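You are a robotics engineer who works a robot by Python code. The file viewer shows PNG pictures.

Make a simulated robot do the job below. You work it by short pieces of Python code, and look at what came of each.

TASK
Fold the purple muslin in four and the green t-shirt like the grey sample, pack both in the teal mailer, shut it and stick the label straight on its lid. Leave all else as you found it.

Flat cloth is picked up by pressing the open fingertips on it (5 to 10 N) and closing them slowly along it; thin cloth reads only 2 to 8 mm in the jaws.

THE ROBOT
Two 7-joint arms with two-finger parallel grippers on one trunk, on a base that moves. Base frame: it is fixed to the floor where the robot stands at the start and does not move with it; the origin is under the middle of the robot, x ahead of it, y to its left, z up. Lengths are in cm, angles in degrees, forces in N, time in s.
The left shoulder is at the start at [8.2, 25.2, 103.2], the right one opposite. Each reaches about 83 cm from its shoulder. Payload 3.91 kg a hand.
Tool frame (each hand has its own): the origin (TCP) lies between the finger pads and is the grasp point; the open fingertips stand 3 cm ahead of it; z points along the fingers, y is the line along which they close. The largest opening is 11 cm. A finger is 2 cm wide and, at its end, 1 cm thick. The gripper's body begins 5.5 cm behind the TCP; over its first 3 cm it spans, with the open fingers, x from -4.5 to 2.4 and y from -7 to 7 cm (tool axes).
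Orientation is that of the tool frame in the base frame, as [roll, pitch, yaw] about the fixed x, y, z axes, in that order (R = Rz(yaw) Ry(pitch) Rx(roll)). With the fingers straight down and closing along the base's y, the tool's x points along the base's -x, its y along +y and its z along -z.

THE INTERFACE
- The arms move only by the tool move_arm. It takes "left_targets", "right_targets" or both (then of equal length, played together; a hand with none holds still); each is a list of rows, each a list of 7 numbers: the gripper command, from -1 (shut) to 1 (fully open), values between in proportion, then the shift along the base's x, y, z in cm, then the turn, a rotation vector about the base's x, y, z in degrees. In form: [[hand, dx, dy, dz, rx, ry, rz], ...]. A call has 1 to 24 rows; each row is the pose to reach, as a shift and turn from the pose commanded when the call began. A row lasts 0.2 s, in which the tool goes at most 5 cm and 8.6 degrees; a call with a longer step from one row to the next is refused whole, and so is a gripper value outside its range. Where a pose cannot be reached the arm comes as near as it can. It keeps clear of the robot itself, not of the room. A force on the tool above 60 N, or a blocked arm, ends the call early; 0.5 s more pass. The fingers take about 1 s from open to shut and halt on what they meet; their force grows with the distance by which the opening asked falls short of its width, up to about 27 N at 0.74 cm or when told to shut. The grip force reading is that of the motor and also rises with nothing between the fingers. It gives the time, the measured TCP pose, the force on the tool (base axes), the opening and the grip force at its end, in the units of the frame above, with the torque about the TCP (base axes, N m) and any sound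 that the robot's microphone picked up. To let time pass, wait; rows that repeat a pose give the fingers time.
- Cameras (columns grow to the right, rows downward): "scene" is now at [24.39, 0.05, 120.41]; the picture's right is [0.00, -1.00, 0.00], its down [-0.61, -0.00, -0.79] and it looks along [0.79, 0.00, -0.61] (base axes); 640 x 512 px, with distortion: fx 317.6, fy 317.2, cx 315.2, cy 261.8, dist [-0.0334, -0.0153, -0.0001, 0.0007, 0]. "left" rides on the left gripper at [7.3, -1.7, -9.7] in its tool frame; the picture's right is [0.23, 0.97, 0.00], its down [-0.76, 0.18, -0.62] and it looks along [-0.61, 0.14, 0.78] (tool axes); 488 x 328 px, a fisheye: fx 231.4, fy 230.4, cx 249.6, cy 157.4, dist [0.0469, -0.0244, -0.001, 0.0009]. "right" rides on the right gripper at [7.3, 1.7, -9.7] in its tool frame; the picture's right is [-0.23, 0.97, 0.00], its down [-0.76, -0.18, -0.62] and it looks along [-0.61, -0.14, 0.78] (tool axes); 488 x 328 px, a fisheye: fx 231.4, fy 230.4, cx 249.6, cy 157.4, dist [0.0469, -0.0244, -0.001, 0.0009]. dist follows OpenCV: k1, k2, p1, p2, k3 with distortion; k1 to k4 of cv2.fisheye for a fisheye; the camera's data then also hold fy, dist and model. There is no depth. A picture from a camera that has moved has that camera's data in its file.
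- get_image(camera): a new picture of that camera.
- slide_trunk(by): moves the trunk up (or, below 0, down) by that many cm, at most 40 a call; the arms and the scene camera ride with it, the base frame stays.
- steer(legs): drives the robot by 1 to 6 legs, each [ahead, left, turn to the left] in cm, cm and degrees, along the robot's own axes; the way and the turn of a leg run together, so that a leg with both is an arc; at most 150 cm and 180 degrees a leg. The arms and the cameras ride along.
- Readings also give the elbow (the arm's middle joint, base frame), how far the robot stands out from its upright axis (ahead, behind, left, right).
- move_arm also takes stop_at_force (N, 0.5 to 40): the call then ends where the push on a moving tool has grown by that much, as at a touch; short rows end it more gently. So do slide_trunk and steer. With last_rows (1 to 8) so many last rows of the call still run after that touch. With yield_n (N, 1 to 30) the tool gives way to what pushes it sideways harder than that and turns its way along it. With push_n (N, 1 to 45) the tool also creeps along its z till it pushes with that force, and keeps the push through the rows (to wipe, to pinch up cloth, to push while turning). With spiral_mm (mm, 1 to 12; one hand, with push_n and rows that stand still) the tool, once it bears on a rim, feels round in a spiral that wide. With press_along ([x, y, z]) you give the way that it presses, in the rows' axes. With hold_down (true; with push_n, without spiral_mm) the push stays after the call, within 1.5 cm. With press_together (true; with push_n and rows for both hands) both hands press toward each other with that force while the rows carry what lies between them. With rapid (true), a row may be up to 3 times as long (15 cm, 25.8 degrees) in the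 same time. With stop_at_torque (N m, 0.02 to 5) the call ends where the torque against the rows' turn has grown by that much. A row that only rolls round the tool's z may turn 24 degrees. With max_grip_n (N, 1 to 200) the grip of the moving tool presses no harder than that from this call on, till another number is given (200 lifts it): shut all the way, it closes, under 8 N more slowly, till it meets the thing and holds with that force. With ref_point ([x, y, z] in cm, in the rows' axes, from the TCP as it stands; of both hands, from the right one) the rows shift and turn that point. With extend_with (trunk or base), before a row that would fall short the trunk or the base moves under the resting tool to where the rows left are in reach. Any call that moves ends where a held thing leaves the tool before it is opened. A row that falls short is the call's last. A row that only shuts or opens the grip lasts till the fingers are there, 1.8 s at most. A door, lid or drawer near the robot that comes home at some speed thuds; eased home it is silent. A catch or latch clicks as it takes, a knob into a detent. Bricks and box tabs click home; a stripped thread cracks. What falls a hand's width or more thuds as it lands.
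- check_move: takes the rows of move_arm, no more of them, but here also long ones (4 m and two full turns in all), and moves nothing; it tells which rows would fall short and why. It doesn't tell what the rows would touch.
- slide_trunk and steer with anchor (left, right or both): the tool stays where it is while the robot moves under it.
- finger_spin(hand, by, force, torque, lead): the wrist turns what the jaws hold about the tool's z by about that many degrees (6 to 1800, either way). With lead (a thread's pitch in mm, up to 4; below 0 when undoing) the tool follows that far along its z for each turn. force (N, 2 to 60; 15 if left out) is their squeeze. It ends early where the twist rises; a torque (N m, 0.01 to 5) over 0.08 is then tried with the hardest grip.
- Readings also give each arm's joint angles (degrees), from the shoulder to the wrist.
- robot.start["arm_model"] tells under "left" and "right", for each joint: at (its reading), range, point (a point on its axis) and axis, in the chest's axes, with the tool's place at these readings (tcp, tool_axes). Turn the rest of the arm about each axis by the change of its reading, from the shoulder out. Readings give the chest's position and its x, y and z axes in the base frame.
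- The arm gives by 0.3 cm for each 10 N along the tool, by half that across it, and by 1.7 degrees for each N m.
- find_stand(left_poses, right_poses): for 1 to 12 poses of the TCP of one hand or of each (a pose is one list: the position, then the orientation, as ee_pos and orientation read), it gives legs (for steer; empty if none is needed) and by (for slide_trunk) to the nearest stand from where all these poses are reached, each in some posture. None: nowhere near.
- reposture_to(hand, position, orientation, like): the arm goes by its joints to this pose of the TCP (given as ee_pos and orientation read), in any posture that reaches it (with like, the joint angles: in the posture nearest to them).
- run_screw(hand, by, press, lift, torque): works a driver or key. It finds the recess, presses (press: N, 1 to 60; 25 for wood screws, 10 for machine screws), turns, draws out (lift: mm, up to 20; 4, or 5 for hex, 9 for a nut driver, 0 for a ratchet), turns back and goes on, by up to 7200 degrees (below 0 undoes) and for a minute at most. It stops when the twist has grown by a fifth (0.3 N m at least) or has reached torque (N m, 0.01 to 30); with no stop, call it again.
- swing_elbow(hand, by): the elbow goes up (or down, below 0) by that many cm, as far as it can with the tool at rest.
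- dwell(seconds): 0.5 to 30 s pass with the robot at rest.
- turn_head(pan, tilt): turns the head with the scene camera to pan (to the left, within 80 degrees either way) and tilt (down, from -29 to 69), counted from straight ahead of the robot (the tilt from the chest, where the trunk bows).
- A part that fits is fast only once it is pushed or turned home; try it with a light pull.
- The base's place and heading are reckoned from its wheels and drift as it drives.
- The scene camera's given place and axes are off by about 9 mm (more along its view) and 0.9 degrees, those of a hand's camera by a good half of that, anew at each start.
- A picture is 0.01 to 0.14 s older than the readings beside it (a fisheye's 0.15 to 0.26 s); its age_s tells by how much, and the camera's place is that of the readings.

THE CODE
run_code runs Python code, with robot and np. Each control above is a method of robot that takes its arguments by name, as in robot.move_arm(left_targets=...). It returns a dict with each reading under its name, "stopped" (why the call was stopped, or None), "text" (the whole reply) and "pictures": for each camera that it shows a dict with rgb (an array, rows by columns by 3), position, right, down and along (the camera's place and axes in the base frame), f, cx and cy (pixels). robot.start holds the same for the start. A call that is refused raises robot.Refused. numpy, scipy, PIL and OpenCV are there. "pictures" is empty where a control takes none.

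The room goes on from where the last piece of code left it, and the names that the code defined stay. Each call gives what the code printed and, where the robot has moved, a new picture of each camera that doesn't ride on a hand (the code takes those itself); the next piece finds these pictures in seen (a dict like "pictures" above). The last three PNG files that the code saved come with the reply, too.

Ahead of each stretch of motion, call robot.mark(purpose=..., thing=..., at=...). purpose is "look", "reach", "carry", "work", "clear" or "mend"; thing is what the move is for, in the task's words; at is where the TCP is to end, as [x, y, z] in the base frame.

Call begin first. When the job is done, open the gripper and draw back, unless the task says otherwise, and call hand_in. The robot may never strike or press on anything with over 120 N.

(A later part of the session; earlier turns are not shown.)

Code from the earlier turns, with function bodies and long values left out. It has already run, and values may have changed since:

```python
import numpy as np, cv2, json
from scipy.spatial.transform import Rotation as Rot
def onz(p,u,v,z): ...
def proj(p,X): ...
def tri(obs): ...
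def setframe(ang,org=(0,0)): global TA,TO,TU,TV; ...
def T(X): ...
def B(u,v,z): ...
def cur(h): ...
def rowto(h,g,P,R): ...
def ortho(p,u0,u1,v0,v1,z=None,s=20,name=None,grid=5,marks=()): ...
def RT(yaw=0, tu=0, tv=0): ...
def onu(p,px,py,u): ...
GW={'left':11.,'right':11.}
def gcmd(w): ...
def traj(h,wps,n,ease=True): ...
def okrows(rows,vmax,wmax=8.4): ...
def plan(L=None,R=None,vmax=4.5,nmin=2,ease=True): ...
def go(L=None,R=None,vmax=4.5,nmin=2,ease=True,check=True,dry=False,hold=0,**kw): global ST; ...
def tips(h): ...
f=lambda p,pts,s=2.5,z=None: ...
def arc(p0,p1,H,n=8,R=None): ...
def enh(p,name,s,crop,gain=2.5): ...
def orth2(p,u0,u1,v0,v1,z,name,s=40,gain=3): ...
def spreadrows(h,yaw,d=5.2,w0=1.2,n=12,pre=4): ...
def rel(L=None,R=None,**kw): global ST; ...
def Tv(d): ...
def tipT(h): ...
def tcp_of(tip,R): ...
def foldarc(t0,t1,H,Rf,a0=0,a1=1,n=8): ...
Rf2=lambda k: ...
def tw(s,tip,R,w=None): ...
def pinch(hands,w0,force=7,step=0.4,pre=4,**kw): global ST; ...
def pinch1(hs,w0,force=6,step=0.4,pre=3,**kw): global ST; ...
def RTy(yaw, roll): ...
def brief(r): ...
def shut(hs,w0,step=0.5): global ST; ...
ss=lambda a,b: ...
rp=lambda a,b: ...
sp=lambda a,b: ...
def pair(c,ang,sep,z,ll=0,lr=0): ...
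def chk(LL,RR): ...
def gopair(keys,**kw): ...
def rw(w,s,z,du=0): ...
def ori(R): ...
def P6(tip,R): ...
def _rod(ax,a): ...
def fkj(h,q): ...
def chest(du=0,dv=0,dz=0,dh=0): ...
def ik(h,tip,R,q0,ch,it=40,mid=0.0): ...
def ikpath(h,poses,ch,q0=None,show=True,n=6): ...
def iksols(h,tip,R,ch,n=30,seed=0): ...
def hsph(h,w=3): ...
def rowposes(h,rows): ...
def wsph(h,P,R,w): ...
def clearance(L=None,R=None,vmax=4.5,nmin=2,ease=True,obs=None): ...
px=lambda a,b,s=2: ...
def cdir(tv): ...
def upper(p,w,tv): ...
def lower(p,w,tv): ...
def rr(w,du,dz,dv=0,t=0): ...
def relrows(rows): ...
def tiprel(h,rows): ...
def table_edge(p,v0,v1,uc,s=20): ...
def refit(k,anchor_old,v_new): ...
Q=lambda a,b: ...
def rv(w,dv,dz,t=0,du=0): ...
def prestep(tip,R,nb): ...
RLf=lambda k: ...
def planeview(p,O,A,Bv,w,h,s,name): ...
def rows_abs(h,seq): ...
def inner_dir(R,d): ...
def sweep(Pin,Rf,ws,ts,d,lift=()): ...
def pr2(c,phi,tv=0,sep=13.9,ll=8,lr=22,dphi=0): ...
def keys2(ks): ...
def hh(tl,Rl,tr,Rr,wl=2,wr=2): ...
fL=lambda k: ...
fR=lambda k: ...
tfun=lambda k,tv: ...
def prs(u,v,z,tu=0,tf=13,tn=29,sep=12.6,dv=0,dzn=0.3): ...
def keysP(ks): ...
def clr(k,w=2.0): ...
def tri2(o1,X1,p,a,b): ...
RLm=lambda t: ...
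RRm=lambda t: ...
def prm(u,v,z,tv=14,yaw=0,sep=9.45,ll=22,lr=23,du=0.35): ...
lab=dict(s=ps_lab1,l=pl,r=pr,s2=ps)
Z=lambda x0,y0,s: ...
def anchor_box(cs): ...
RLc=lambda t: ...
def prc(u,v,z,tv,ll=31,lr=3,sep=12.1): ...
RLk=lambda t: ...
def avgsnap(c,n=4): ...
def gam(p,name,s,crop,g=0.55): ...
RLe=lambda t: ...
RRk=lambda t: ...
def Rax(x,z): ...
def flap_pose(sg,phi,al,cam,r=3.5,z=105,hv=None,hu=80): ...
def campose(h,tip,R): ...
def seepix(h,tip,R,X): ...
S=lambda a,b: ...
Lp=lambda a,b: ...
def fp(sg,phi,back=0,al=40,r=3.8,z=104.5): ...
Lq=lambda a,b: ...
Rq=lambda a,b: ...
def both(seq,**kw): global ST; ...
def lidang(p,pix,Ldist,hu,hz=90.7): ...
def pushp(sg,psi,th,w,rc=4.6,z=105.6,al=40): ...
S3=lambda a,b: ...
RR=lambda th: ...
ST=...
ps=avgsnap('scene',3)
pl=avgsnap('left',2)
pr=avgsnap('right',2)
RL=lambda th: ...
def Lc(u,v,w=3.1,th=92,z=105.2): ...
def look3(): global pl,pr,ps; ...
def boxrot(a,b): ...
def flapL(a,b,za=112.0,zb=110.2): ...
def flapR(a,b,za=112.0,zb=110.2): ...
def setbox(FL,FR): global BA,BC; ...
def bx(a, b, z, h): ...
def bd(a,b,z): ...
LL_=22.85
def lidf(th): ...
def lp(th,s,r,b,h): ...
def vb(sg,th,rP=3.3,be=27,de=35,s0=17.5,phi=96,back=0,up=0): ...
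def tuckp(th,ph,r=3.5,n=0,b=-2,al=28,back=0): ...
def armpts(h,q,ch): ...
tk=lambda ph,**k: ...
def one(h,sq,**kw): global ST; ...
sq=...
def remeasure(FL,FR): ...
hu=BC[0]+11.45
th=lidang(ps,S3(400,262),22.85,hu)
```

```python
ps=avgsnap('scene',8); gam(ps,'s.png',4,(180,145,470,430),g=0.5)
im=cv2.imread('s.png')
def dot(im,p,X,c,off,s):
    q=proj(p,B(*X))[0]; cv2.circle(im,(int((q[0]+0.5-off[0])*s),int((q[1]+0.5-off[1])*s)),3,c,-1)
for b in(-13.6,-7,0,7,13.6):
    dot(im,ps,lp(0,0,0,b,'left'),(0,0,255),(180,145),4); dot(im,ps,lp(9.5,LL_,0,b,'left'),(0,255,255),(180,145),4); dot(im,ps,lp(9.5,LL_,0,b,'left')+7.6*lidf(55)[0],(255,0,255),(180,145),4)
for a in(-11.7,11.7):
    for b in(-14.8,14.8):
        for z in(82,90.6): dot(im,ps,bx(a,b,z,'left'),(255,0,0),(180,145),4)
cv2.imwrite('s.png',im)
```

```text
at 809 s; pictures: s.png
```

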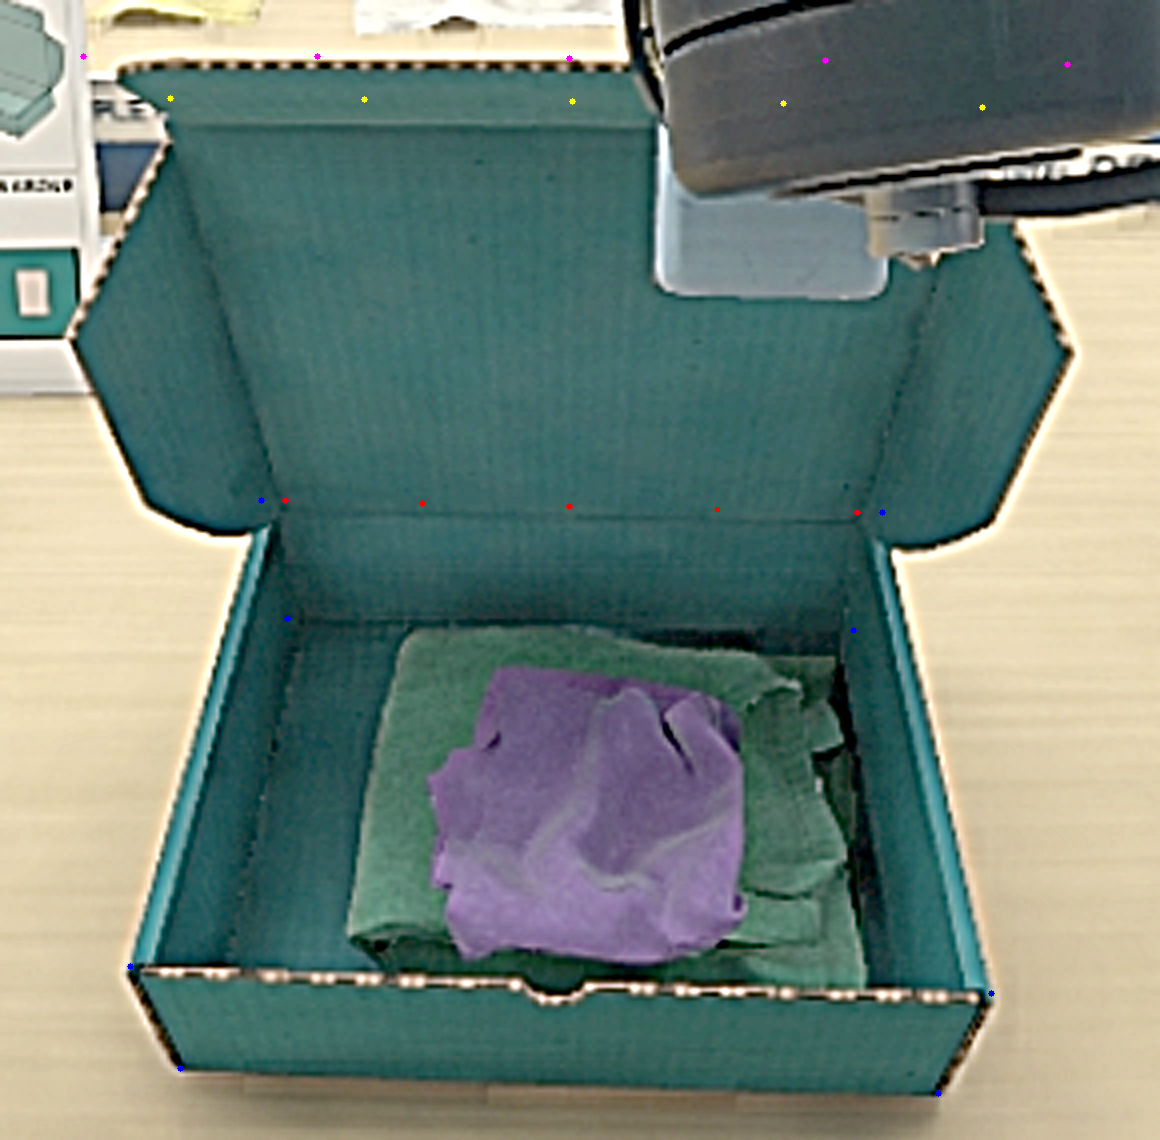

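```python
O=np.array([79.9,tipT('right')[1]-0.08,113.05]); t0,R0=tipT('right'),cur('right')[1]
bb=bd(0,1,0); axis=bb[0]*TU+bb[1]*TV
def rot_about(ang,O=O,t0=t0,R0=R0):
    Q=Rot.from_rotvec(np.radians(-ang)*axis).as_matrix(); d=t0-O; dB=d[0]*TU+d[1]*TV+np.array([0,0,d[2]]); return O+Tv(Q@dB),Q@R0
print(Tv(R0[:,2]).round(2),Tv(rot_about(54)[1][:,2]).round(2),rot_about(54)[0].round(2))
sq=[(*rot_about(a),0) for a in(0,0,3,8,15,22,29,36,43,49,53,54)]
one('right',sq,push_n=5,press_along=[0,0,-1],max_grip_n=22); look3()
```

```text
[ 0.85 -0.03 -0.53] [ 0.93 -0.03  0.38] [ 76.71 -24.81 112.41]
l tip [ 79.     3.52 111.48] ori [179.9, -49.9, -70.3] F [ 0.28 -0.42  0.3 ] M [ 0.08  0.05 -0.04] w 5.03 gf 0.0 q7 -59.3 elb [ 51.  30. 116.]
r tip [ 76.67 -24.84 114.06] ori [68.4, 0.1, 107.8] F [ 1.5  -0.85  4.8 ] M [-0.13  0.78  0.11] w 0.22 gf 27.2 q7 60.3 elb [ 55. -39. 133.]
t 813.4 base [ 21.66 -18.3 ] 19.8 stopped None []
at 813 s; pictures: scene, s.png, l.png, r.png
```

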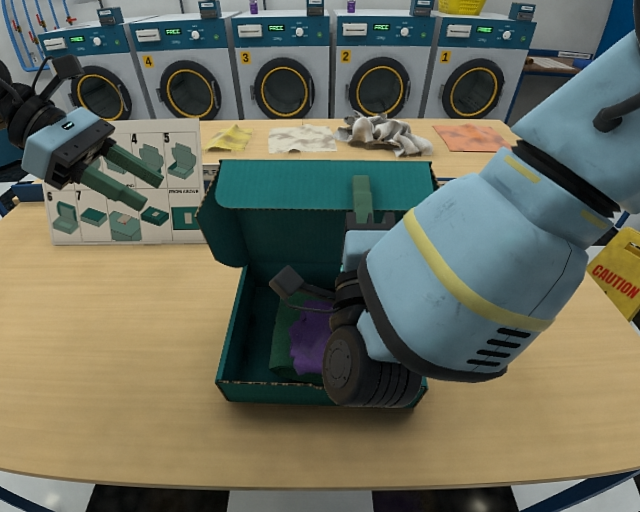

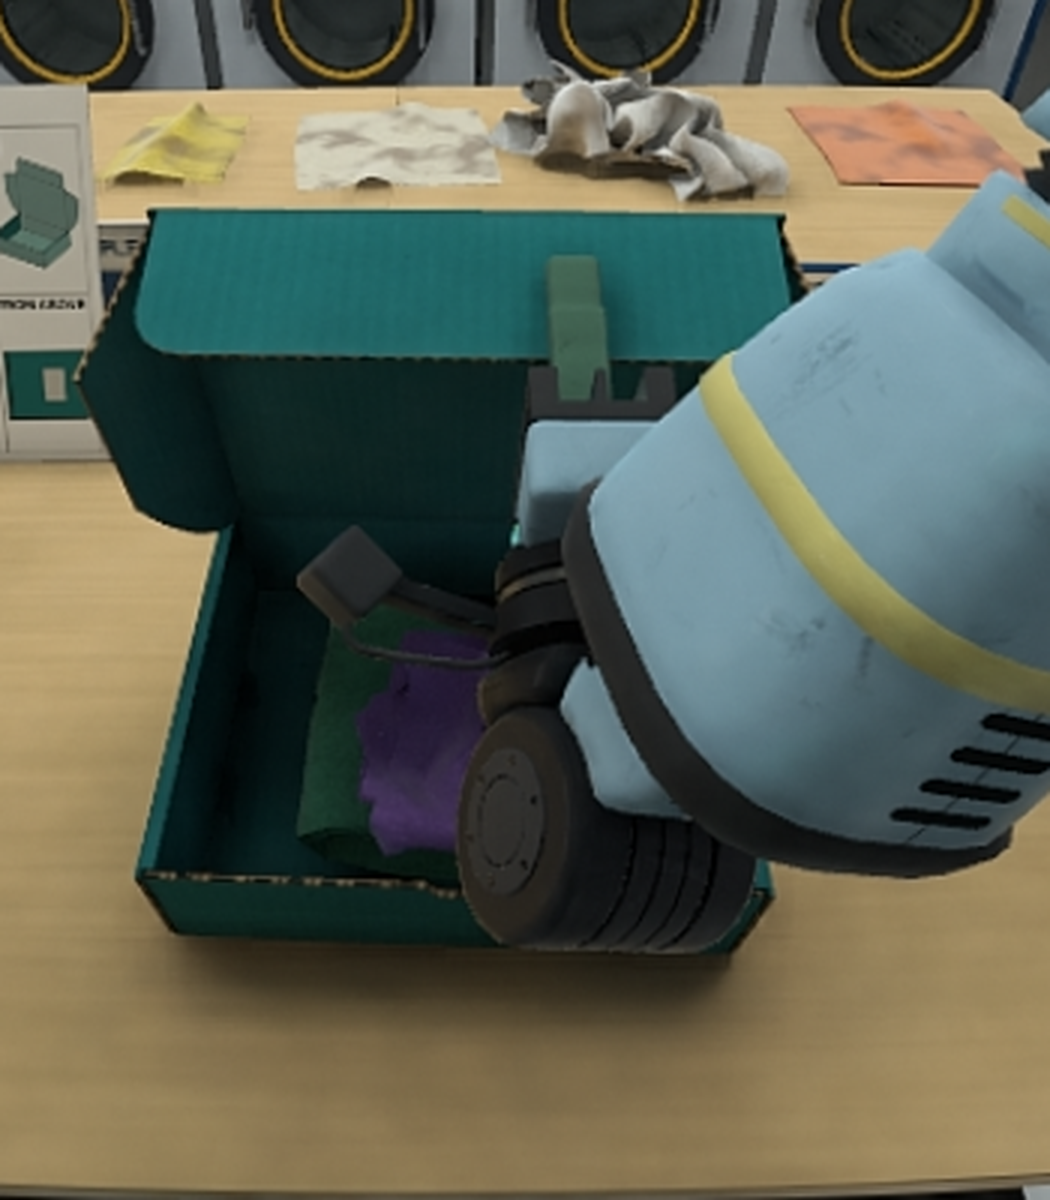

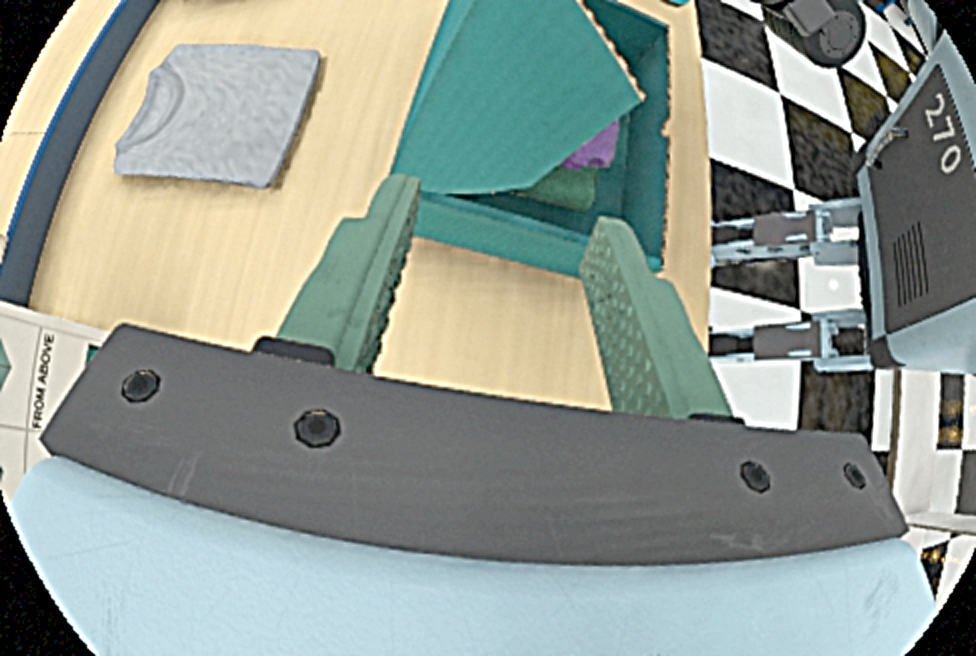

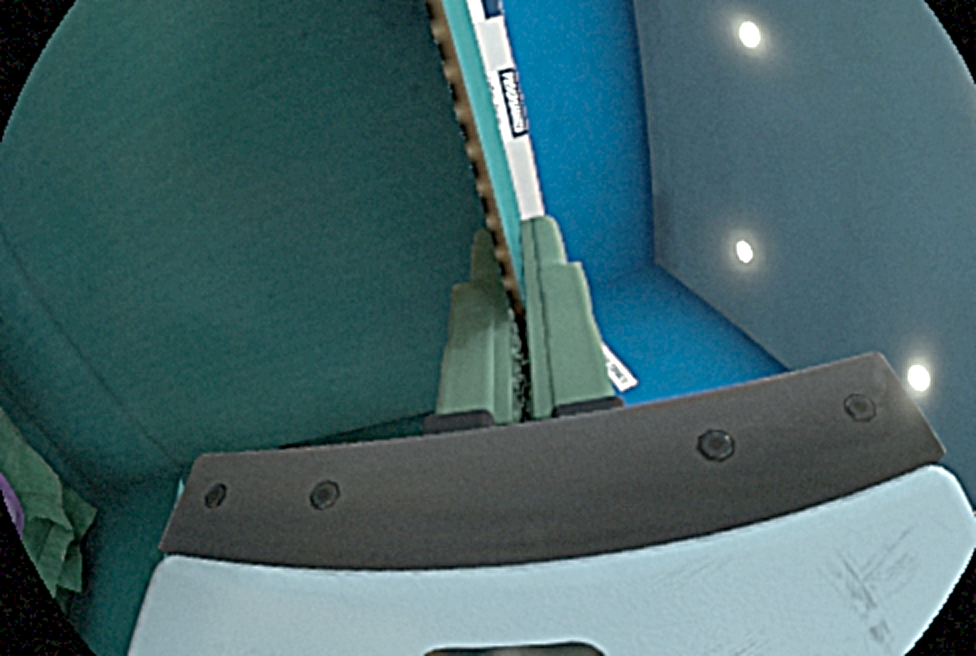

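```python
X,e=tri([(ps,*S3(137,872)),(pl,*px(662,272))]); print('FL top',T(X).round(2),e)
X,e=tri([(ps,*S3(76,380)),(pl,*px(643,98))]); print('flap tip',T(X).round(2),e)
print('FL bottom on table',T(onz(ps,*S3(178,933),82)).round(2),'FR bottom',T(onz(ps,*S3(730,952),82)).round(2),'FL top on 90.6',T(onz(ps,*S3(137,872),90.6)).round(2),'FR top',T(onz(ps,*S3(775,893),90.6)).round(2))
print(ST['right_joint angles'], ST['text'][-600:])
print('root ray',[onu(ps,*S3(570,213),u).round(2) for u in(78,79,80,81)],'hinge ray',[onu(ps,*S3(400,520),u).round(2) for u in(83,84,85,86)])
```

```text
FL top [62.51 -4.41 90.54] [0.21, 0.21]
flap tip [ 74.15  -3.65 110.32] [0.1, 0.1]
FL bottom on table [63.48 -4.68 82.  ] FR bottom [ 62.44 -34.12  82.  ] FL top on 90.6 [62.59 -4.6  90.6 ] FR top [ 61.54 -34.22  90.6 ]
[151.5, -4.7, -143.7, 122.6, -164.9, 113.6, 60.3] n: [68.4, 0.1, 107.8]
right_contact_force: [1.7, -0.3, 4.8]
right_ft_torque: [-0.38, 0.69, 0.11]
right_gripper_width: 0.22
right_finger_force: 27.2
right_joint angles: [151.5, -4.7, -143.7, 122.6, -164.9, 113.6, 60.3]
right_elbow: [63.32, -20.29, 132.9]
right joints allow a turn about the tool's z of: [110.0, -230.0]
trunk travel left (down, up): [-41.5, 9.9]
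robot x, y, heading: [24.4, -11.88, 19.8]
stands out: [63.0, 28.0, 56.0, 31.0]
chest position: [28.2, -10.85, 116.15]
chest axes: [[0.8514, 0.306, -0.4261], [-0.3383, 0.9411, -0.0002], [0.401, 0.1443, 0.9047]]
head pan, tilt: [-0.1, 42.0]
root ray [array([ 78.  , -24.22, 115.79]), array([ 79.  , -24.36, 115.33]), array([ 80.  , -24.5 , 114.87]), array([ 81.  , -24.65, 114.41])] hinge ray [array([ 83.  , -16.46,  94.24]), array([ 84.  , -16.4 ,  93.32]), array([ 85.  , -16.34,  92.4 ]), array([ 86.  , -16.28,  91.48])]
at 813 s; pictures: none, as the robot has not moved
```

```python
v0=tipT('right')[1]
def rootp(u,z,ang,r=3.3):
    e,nn=lidf(ang); O=np.array([u,v0-0.1-(u-79.75)*np.tan(np.radians(-BA))*1,z]); return O+r*e,Rax(bd(0,1,0),-e)
print(rootp(79.75,115.3,111.6)[0].round(2),tipT('right'))
ks_=[(79.75,114.4,109),(79.6,113.3,104),(78.9,112.5,97),(77.6,112.0,90),(76.0,112.0,83),(74.2,112.0,77),(72.8,112.0,73),(72.3,112.0,72)]
sq=[(*rootp(*k),0) for k in ks_]
robot.mark(purpose='work',thing='teal mailer',at=list(map(float,B(*tcp_of(*sq[-1][:2])))))
one('right',sq,max_grip_n=200); look3()
```

```text
[ 76.68 -24.84 114.09] [ 76.67 -24.84 114.06]
l tip [ 79.02   3.49 111.49] ori [179.9, -49.9, -70.3] F [ 0.37 -0.45  0.5 ] M [ 0.12  0.03 -0.05] w 5.03 gf 0.1 q7 -59.2 elb [ 51.  30. 116.]
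r tip [ 69.2  -24.57 113.12] ori [107.6, 0.1, 107.4] F [ 3.18 -0.61  2.8 ] M [0.04 0.17 0.14] w 0.22 gf 26.5 q7 37.2 elb [ 53. -50. 136.]
t 815.6 base [ 21.66 -18.3 ] 19.8 stopped None []
at 816 s; pictures: scene, s.png, l.png, r.png
```

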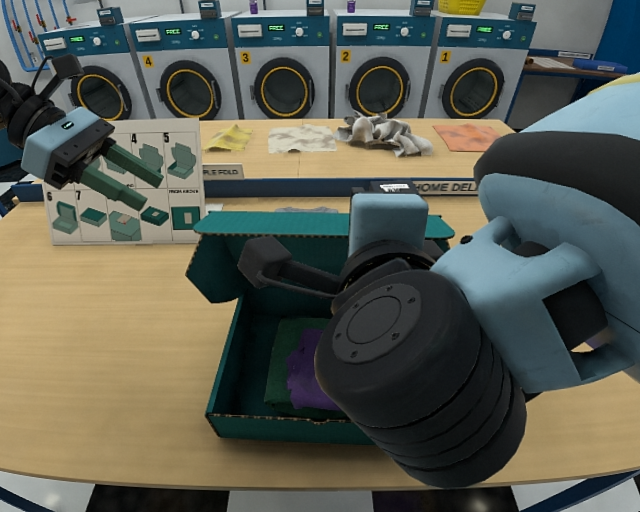

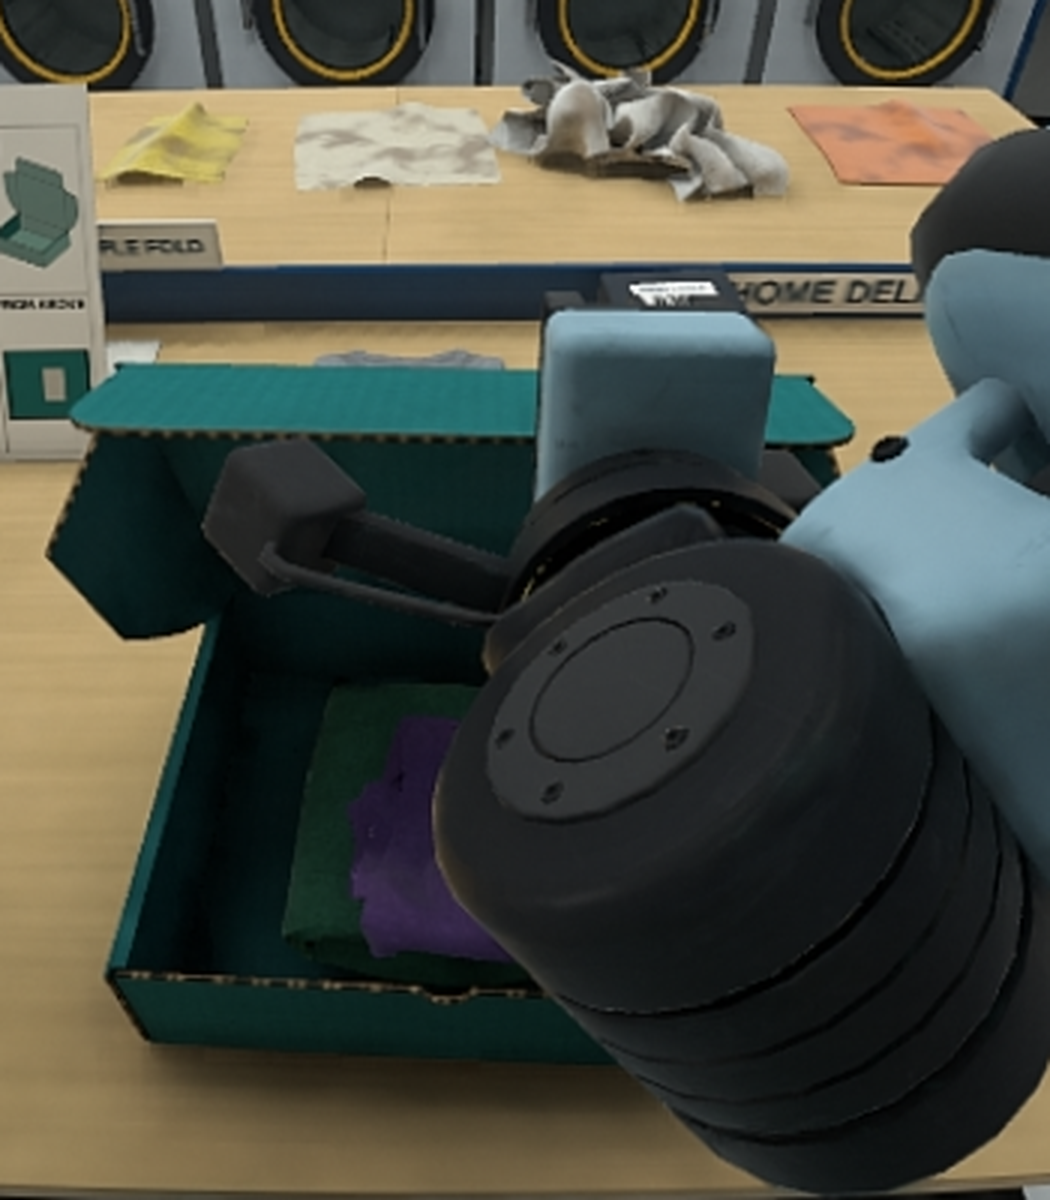

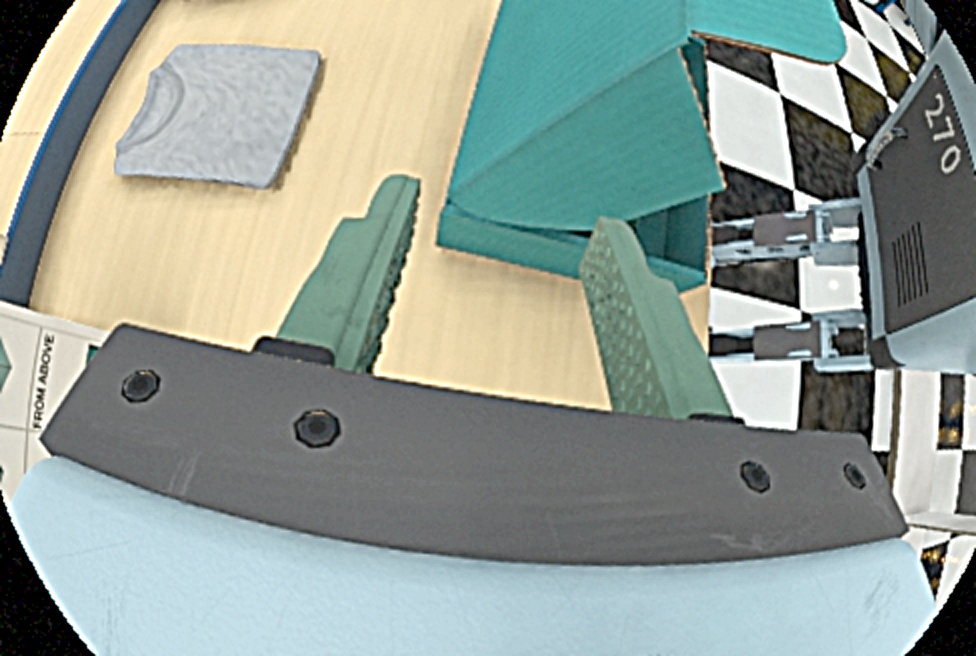

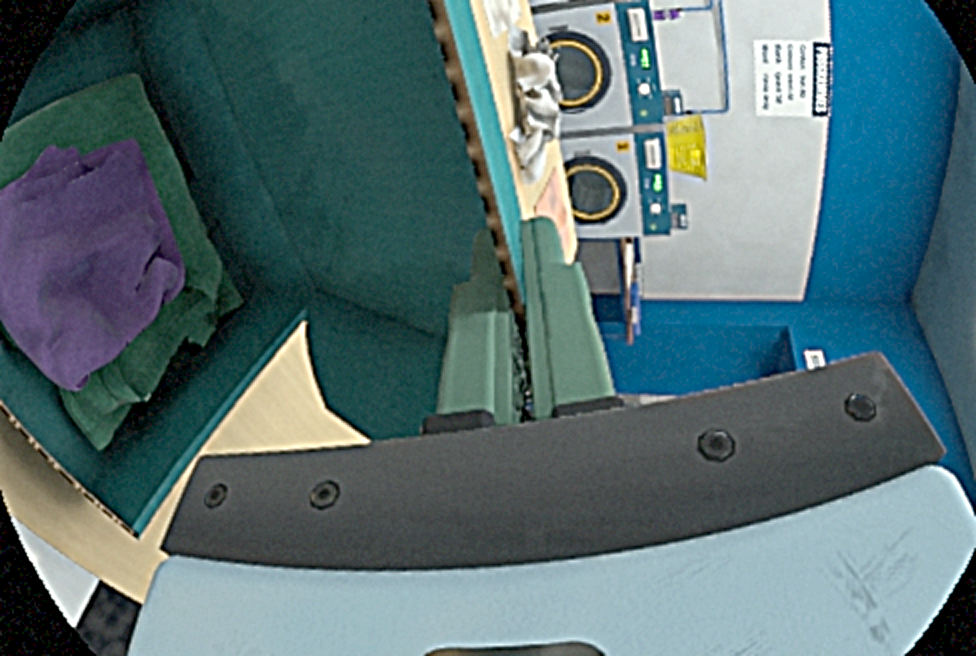

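```python
robot.mark(purpose='clear',thing='teal mailer',at=list(map(float,B(64,-34,117))))
rel(R=[(1.0,0,0,0.1),(2.2,-0.1,-0.2,0.5),(3.6,-0.3,-0.8,1.0),(5,-0.6,-1.8,1.5),(5.5,-1,-3,2.0)]); look3()
```

```text
l tip [ 79.02   3.48 111.49] ori [180.0, -49.9, -70.3] F [ 0.18 -0.38  0.4 ] M [ 0.09  0.01 -0.02] w 5.03 gf 0.0 q7 -59.3 elb [ 51.  30. 116.]
r tip [ 68.2  -27.57 115.07] ori [107.7, 0.1, 107.5] F [ 1.57 -0.67  1.7 ] M [0.04 0.27 0.09] w 5.48 gf 0.1 q7 32.1 elb [ 52. -54. 135.]
t 817.4 base [ 21.66 -18.31] 19.8 stopped None []
at 817 s; pictures: scene, s.png, l.png, r.png
```

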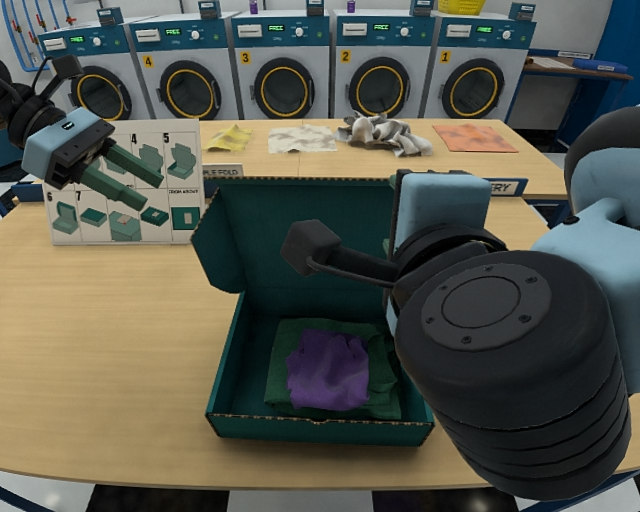

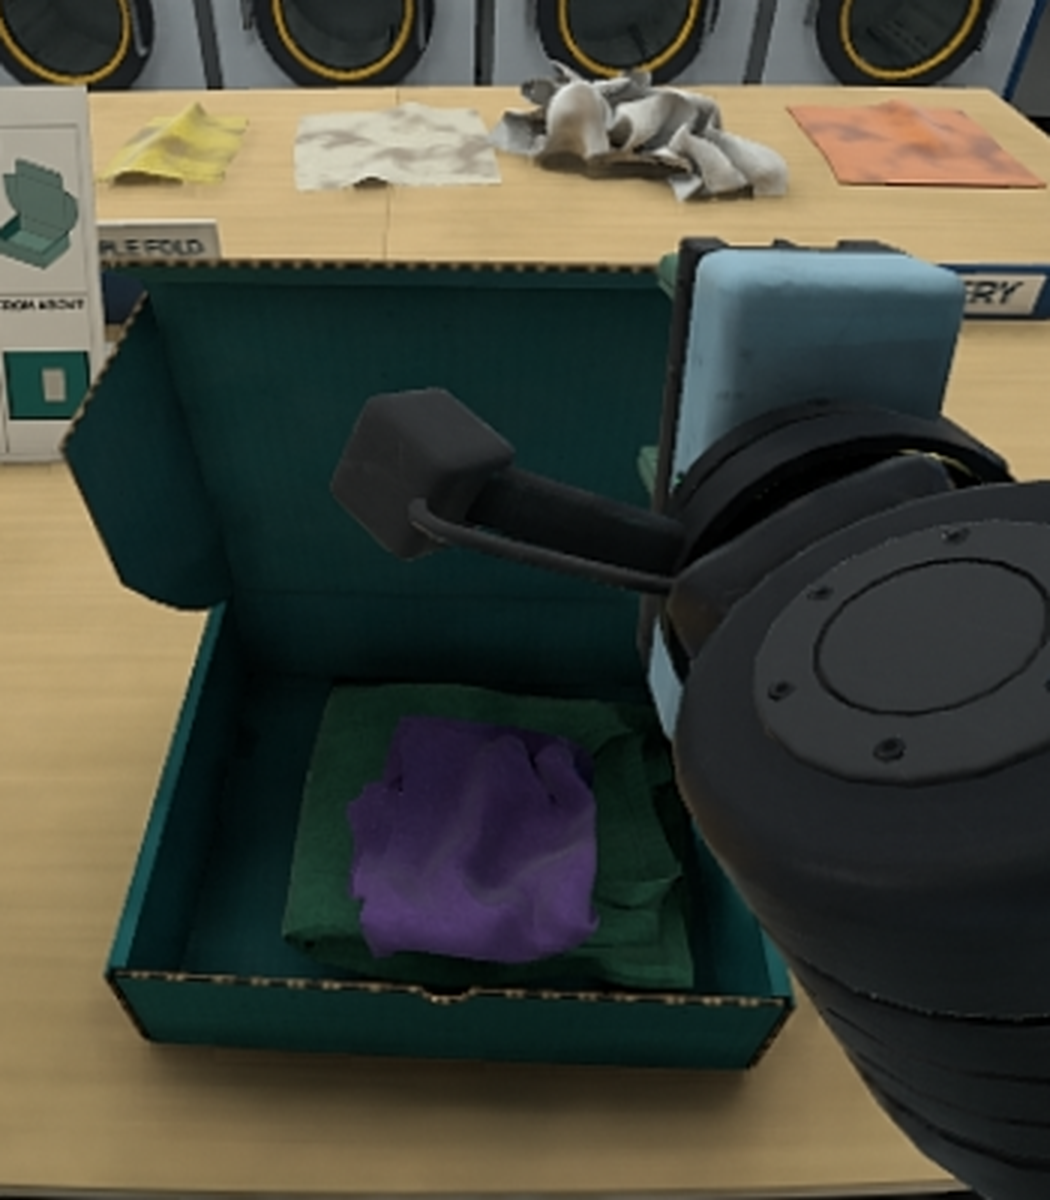

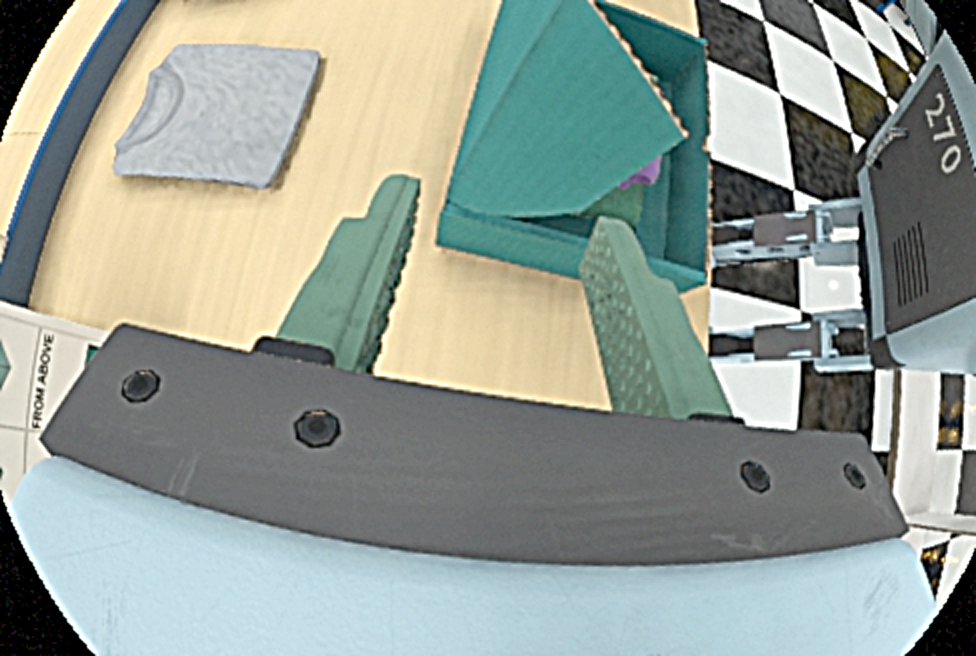

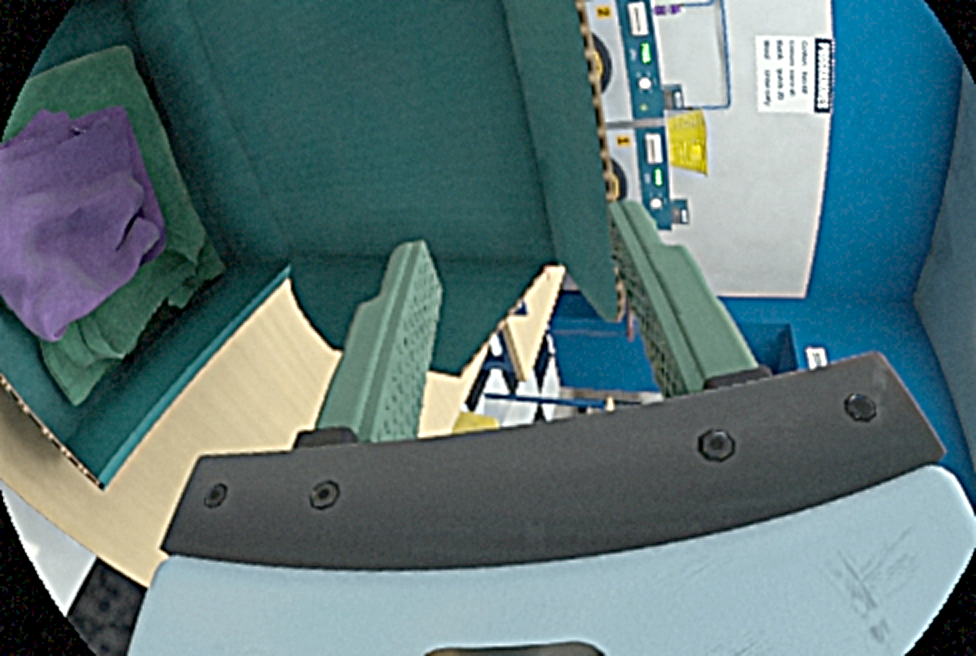

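```python
remeasure((107,972),(792,1003))
hu=BC[0]+11.45
print('th scene',lidang(ps,S3(400,285),22.85,hu))
def fit_th(p,pix,s,r,b,h):
    best=min((np.linalg.norm(proj(p,B(*lp(t,s,r,b,h)))[0]-pix),t) for t in np.arange(-5,90,0.2)); return round(best[1],1),round(best[0],1)
print('flap tip L scene',fit_th(ps,S3(62,448),19.6,7.35*np.sin(np.radians(71)),13.6+7.35*np.cos(np.radians(71)),'left'),'L cam',fit_th(pl,px(687,137),19.6,7.35*np.sin(np.radians(71)),13.6+7.35*np.cos(np.radians(71)),'left'),'R cam root',fit_th(pr,px(556,264),22.7,0.15,-13.4,'right'))
print('FR by R',T(onz(pr,*px(102,488),90.6)).round(2),bx(-11.7,-14.8,90.6,'right').round(2),'BL by L',T(onz(pl,*px(443,207),90.6)).round(2),bx(11.7,14.8,90.6,'left').round(2))
TH=11
def OBlid(th,tk_=47):
    o={}
    for i,s in enumerate(np.arange(2,23,3.)):
        c=lp(th,s,0,0,'left'); o['lid%d'%i]=((c[0]-0.8,-34,c[2]-1.5),(c[0]+0.8,-5.6,c[2]+1.5))
    for i,r in enumerate((1.5,4.5,7)):
        c=lp(th,LL_,0,0,'left')+r*lidf(th+tk_)[0]; o['tuck%d'%i]=((c[0]-1,-33.3,c[2]-1),(c[0]+1,-6.3,c[2]+1))
    for sg,h in((1,'left'),(-1,'right')):
        for i,s in enumerate((11,14,17,19)):
            c=lp(th,s,6.5,sg*15.7,h); o['df%d%d'%(sg,i)]=(tuple(c-[0.7,0.4,1.5]),tuple(c+[0.7,0.4,1.5]))
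    return o
wv=vb(1,TH)[2]; print(wv,vb(1,TH)[0].round(1),vb(-1,TH)[0].round(1))
L=[tw(0.5,(79.5,3.0,111.5),flap_pose(1,-5,52,-1)[1],5),tw(1,*vb(1,TH,back=4.5)[:2],5.0)]
R=[tw(0.2,(67.2,-33,115.6),RT(-90,6,64),5),tw(0.45,(67.5,-41,115),RT(-90,25,40),5),tw(0.75,(73,-43,112.5),RT(-90,45,8),5),tw(1,*vb(-1,TH,back=4.5)[:2],5.0)]
clearance(L,R,obs=OBlid(TH)); go(L,R,dry=True)
```

```text
[[ 57.94  -4.34  90.6 ]
 [ 56.63 -33.78  90.6 ]] width 29.48
box centre [ 68.97 -19.58] rot -2.5
th scene 9.1
flap tip L scene (np.float64(8.8), np.float64(0.7)) L cam (np.float64(9.6), np.float64(1.0)) R cam root (np.float64(8.0), np.float64(2.3))
FR by R [ 56.95 -34.53  90.6 ] [ 56.63 -34.55  90.6 ] BL by L [81.08 -5.8  90.6 ] [81.32 -5.31 90.6 ]
3.8720255198385445 [ 76.7  -6.9 106.8] [ 75.5 -33.6 106.8]
n 23 hand-hand [29. 30. 31. 32. 33. 35. 37. 39. 41. 43. 44. 45. 45. 44. 43. 42. 40. 38. 36. 34. 33. 31. 30.] {('lid4', 'l'): (4.4, 22), ('lid4', 'r'): (4.4, 22), ('lid5', 'l'): (2.7, 22), ('lid5', 'r'): (2.4, 22), ('lid6', 'l'): (2.5, 22), ('lid6', 'r'): (1.9, 22), ('tuck0', 'l'): (4.6, 22), ('tuck0', 'r'): (4.0, 22), ('tuck1', 'r'): (2.9, 0), ('tuck2', 'r'): (0.4, 0), ('df11', 'l'): (5.1, 22), ('df12', 'l'): (3.5, 22), ('df13', 'l'): (3.1, 22), ('df-11', 'r'): (5.1, 22), ('df-12', 'r'): (3.5, 22), ('df-13', 'r'): (3.1, 22)}
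CHECK n= 23 right hand would fall short: row 3, 4, 5, 6, 7, 8, 9, 10 (row 3: joint 4 at its end (1 is at the shoulder); short by 0.4 cm and 1.0 degrees; another posture of the arm reaches the last pose; with extend_with the robot looks for a place from which the rows are in reach)
at 817 s; pictures: scene
```

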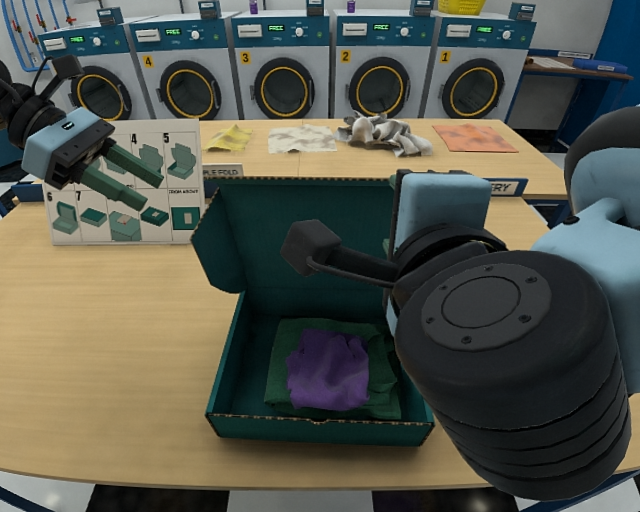

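```python
TH=9
L=[tw(0.5,(79.5,3.0,111.5),flap_pose(1,-5,52,-1)[1],5),tw(1,*vb(1,TH,back=4.5)[:2],5.0)]
R=[tw(0.2,(67.3,-31.5,116.2),RT(-90,2,54),5),tw(0.42,(68.5,-38.5,116),RT(-90,18,34),5),tw(0.72,(74,-42.5,113),RT(-90,42,6),5),tw(1,*vb(-1,TH,back=4.5)[:2],5.0)]
clearance(L,R,obs=OBlid(TH,49))
robot.mark(purpose='reach',thing='teal mailer',at=list(map(float,B(*tcp_of(*vb(-1,TH)[:2])))))
if go(L,R): look3()
```

```text
n 22 hand-hand [29. 30. 30. 31. 32. 33. 35. 38. 40. 42. 43. 44. 43. 43. 41. 40. 38. 36. 34. 33. 31. 30.] {('lid4', 'l'): (4.4, 21), ('lid4', 'r'): (4.3, 21), ('lid5', 'l'): (2.7, 21), ('lid5', 'r'): (2.4, 21), ('lid6', 'l'): (2.5, 21), ('lid6', 'r'): (1.9, 21), ('tuck0', 'l'): (4.6, 21), ('tuck0', 'r'): (4.0, 21), ('tuck1', 'l'): (5.9, 21), ('tuck1', 'r'): (3.2, 7), ('tuck2', 'r'): (0.9, 6), ('df11', 'l'): (5.1, 21), ('df12', 'l'): (3.5, 21), ('df13', 'l'): (3.2, 21), ('df-11', 'r'): (5.1, 21), ('df-12', 'r'): (3.5, 21), ('df-13', 'r'): (3.1, 21)}
rows 22
l tip [ 78.62  -3.64 109.8 ] ori [-167.5, -50.2, -110.1] F [0.23 0.34 0.7 ] M [ 0.05  0.   -0.02] w 5.03 gf 0.0 q7 -86.5 elb [ 57.  21. 115.]
r tip [ 77.19 -36.94 109.78] ori [167.4, -50.1, 143.9] F [-0.73 -1.76  2.3 ] M [-0.07 -0.16 -0.13] w 5.18 gf 0.0 q7 -86.4 elb [ 54. -64. 118.]
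t 822.2 base [ 21.66 -18.3 ] 19.8 stopped None []
at 822 s; pictures: scene, s.png, l.png, r.png
```

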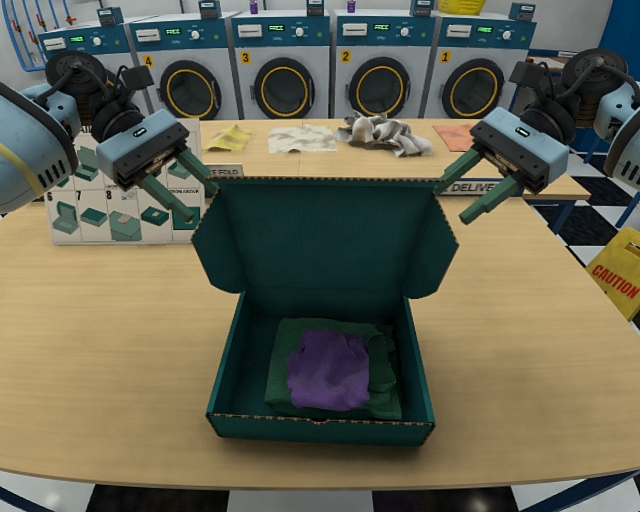

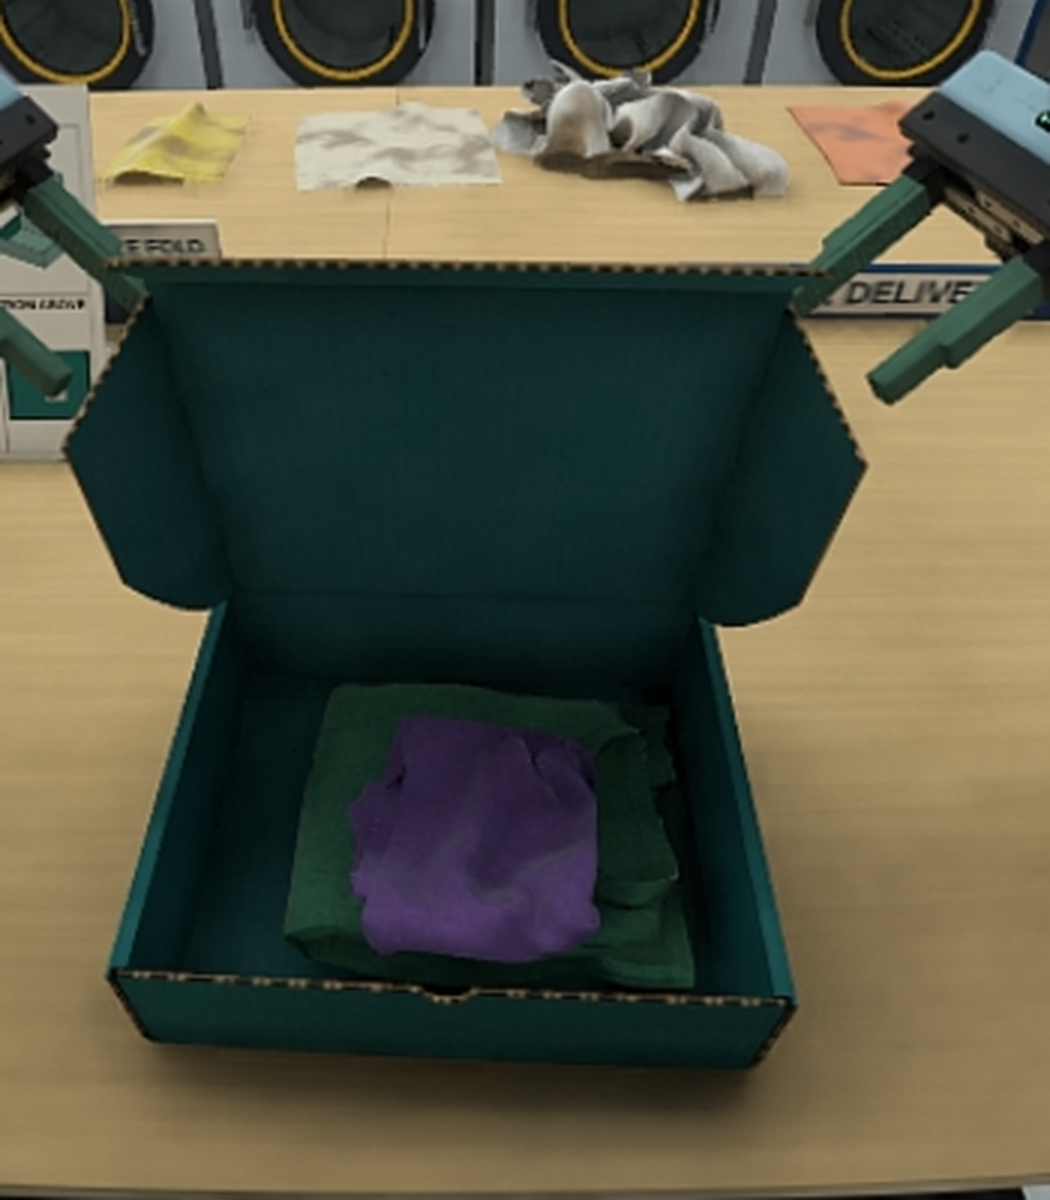

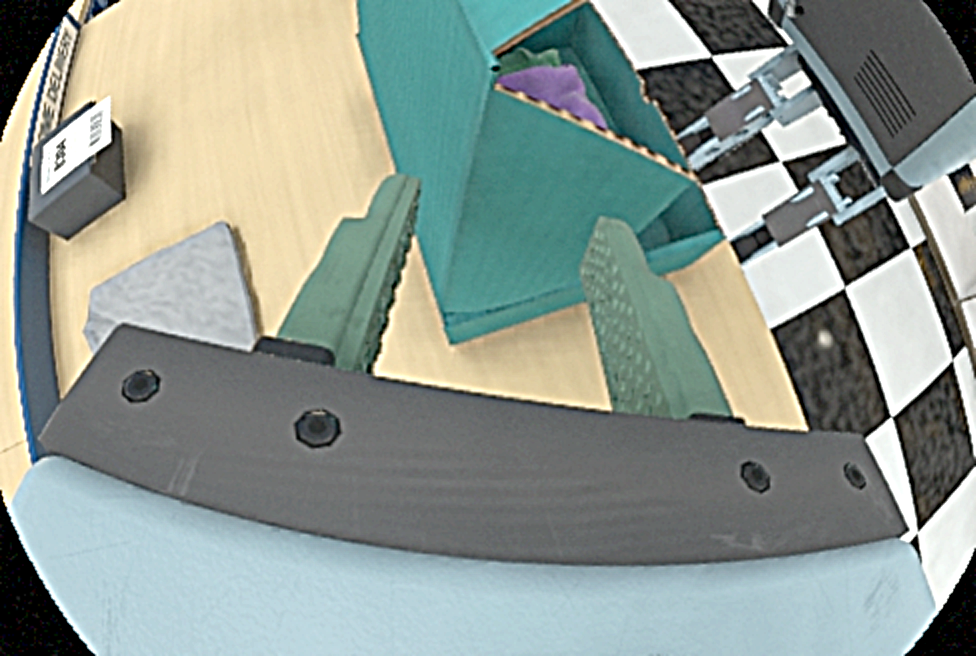

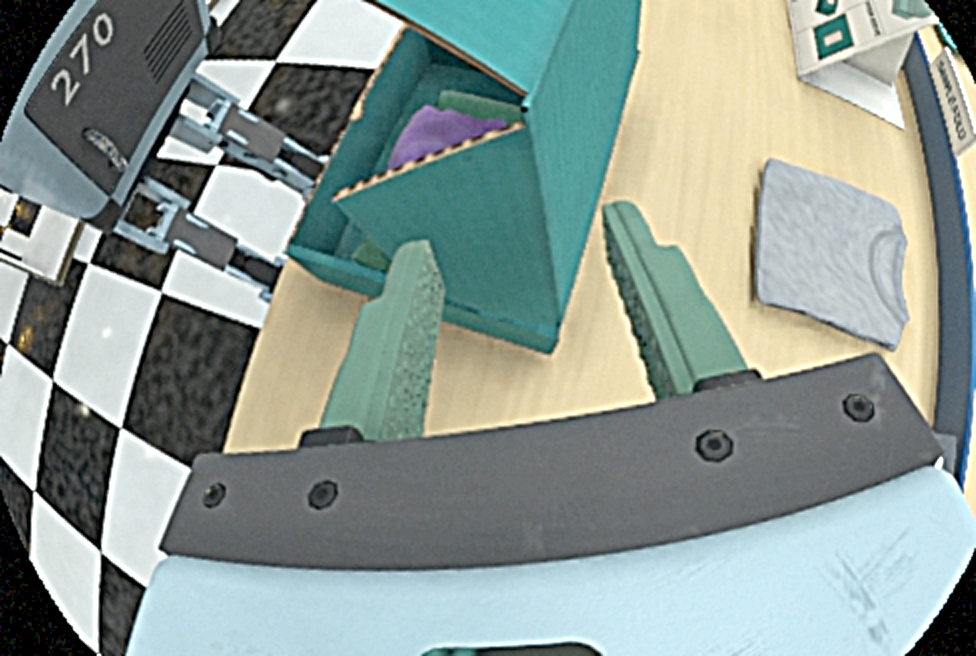

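```python
for h,p,sg,pts in(('left',pl,1,((497,84),(697,176),(446,313))),('right',pr,-1,((524,126),(334,198),(559,325)))):
    M=[lp(TH,21.8,0,sg*13.7,h),lp(TH,19.6,7.35*np.sin(np.radians(71)),sg*(13.6+7.35*np.cos(np.radians(71))),h),bx(11.7,sg*14.8,90.6,h)]
    for X,a in zip(M,pts): print(h,X.round(2),'seen on that z',T(onz(p,*px(*a),X[2])).round(2))
for sg in(1,-1):
    X,e=tri([(ps,*S3(*((62,448) if sg==1 else (868,466)))),((pl if sg==1 else pr),*px(*((697,176) if sg==1 else (334,198))))]); print(T(X).round(2),e)
```

```text
left [ 77.76  -6.26 112.23] seen on that z [ 77.65  -6.56 112.23]
left [ 71.35  -3.68 108.97] seen on that z [ 71.34  -3.39 108.97]
left [81.32 -5.31 90.6 ] seen on that z [80.75 -6.33 90.6 ]
right [ 76.55 -34.33 112.23] seen on that z [ 76.52 -34.18 112.23]
right [ 69.93 -36.33 108.97] seen on that z [ 70.14 -36.36 108.97]
right [ 80.   -35.59  90.6 ] seen on that z [ 79.52 -34.58  90.6 ]
[ 71.39  -3.47 108.97] [0.1, 0.1]
[ 70.17 -36.09 108.81] [0.24, 0.24]
at 822 s; pictures: none, as the robot has not moved
```

```python
PH=100
sq=[[(*vb(sg,TH,back=b,phi=PH)[:2],w) for sg in(1,-1)] for b,w in((3.3,4.6),(2.1,4.2),(1.0,3.9),(0.2,3.87))]
sq+=[[vb(sg,t,phi=PH) for sg in(1,-1)] for t in(12,17,22,26,28)]
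robot.mark(purpose='work',thing='teal mailer',at=list(map(float,B(*tcp_of(*vb(-1,62)[:2])))))
both(sq); look3()
```

```text
l tip [ 72.17  -6.72 105.19] ori [-148.5, -37.2, -122.8] F [1.54 5.5  8.5 ] M [ 0.12  0.2  -0.17] w 3.92 gf 0.1 q7 -84.0 elb [ 52.  29. 112.]
r tip [ 71.03 -33.43 105.15] ori [148.3, -37.4, 157.4] F [ 1.44 -6.67  9.5 ] M [-0.06  0.17  0.15] w 3.85 gf 0.1 q7 -86.0 elb [ 49. -70. 116.]
t 824.4 base [ 21.65 -18.29] 19.8 stopped None []
at 825 s; pictures: scene, s.png, l.png, r.png
```

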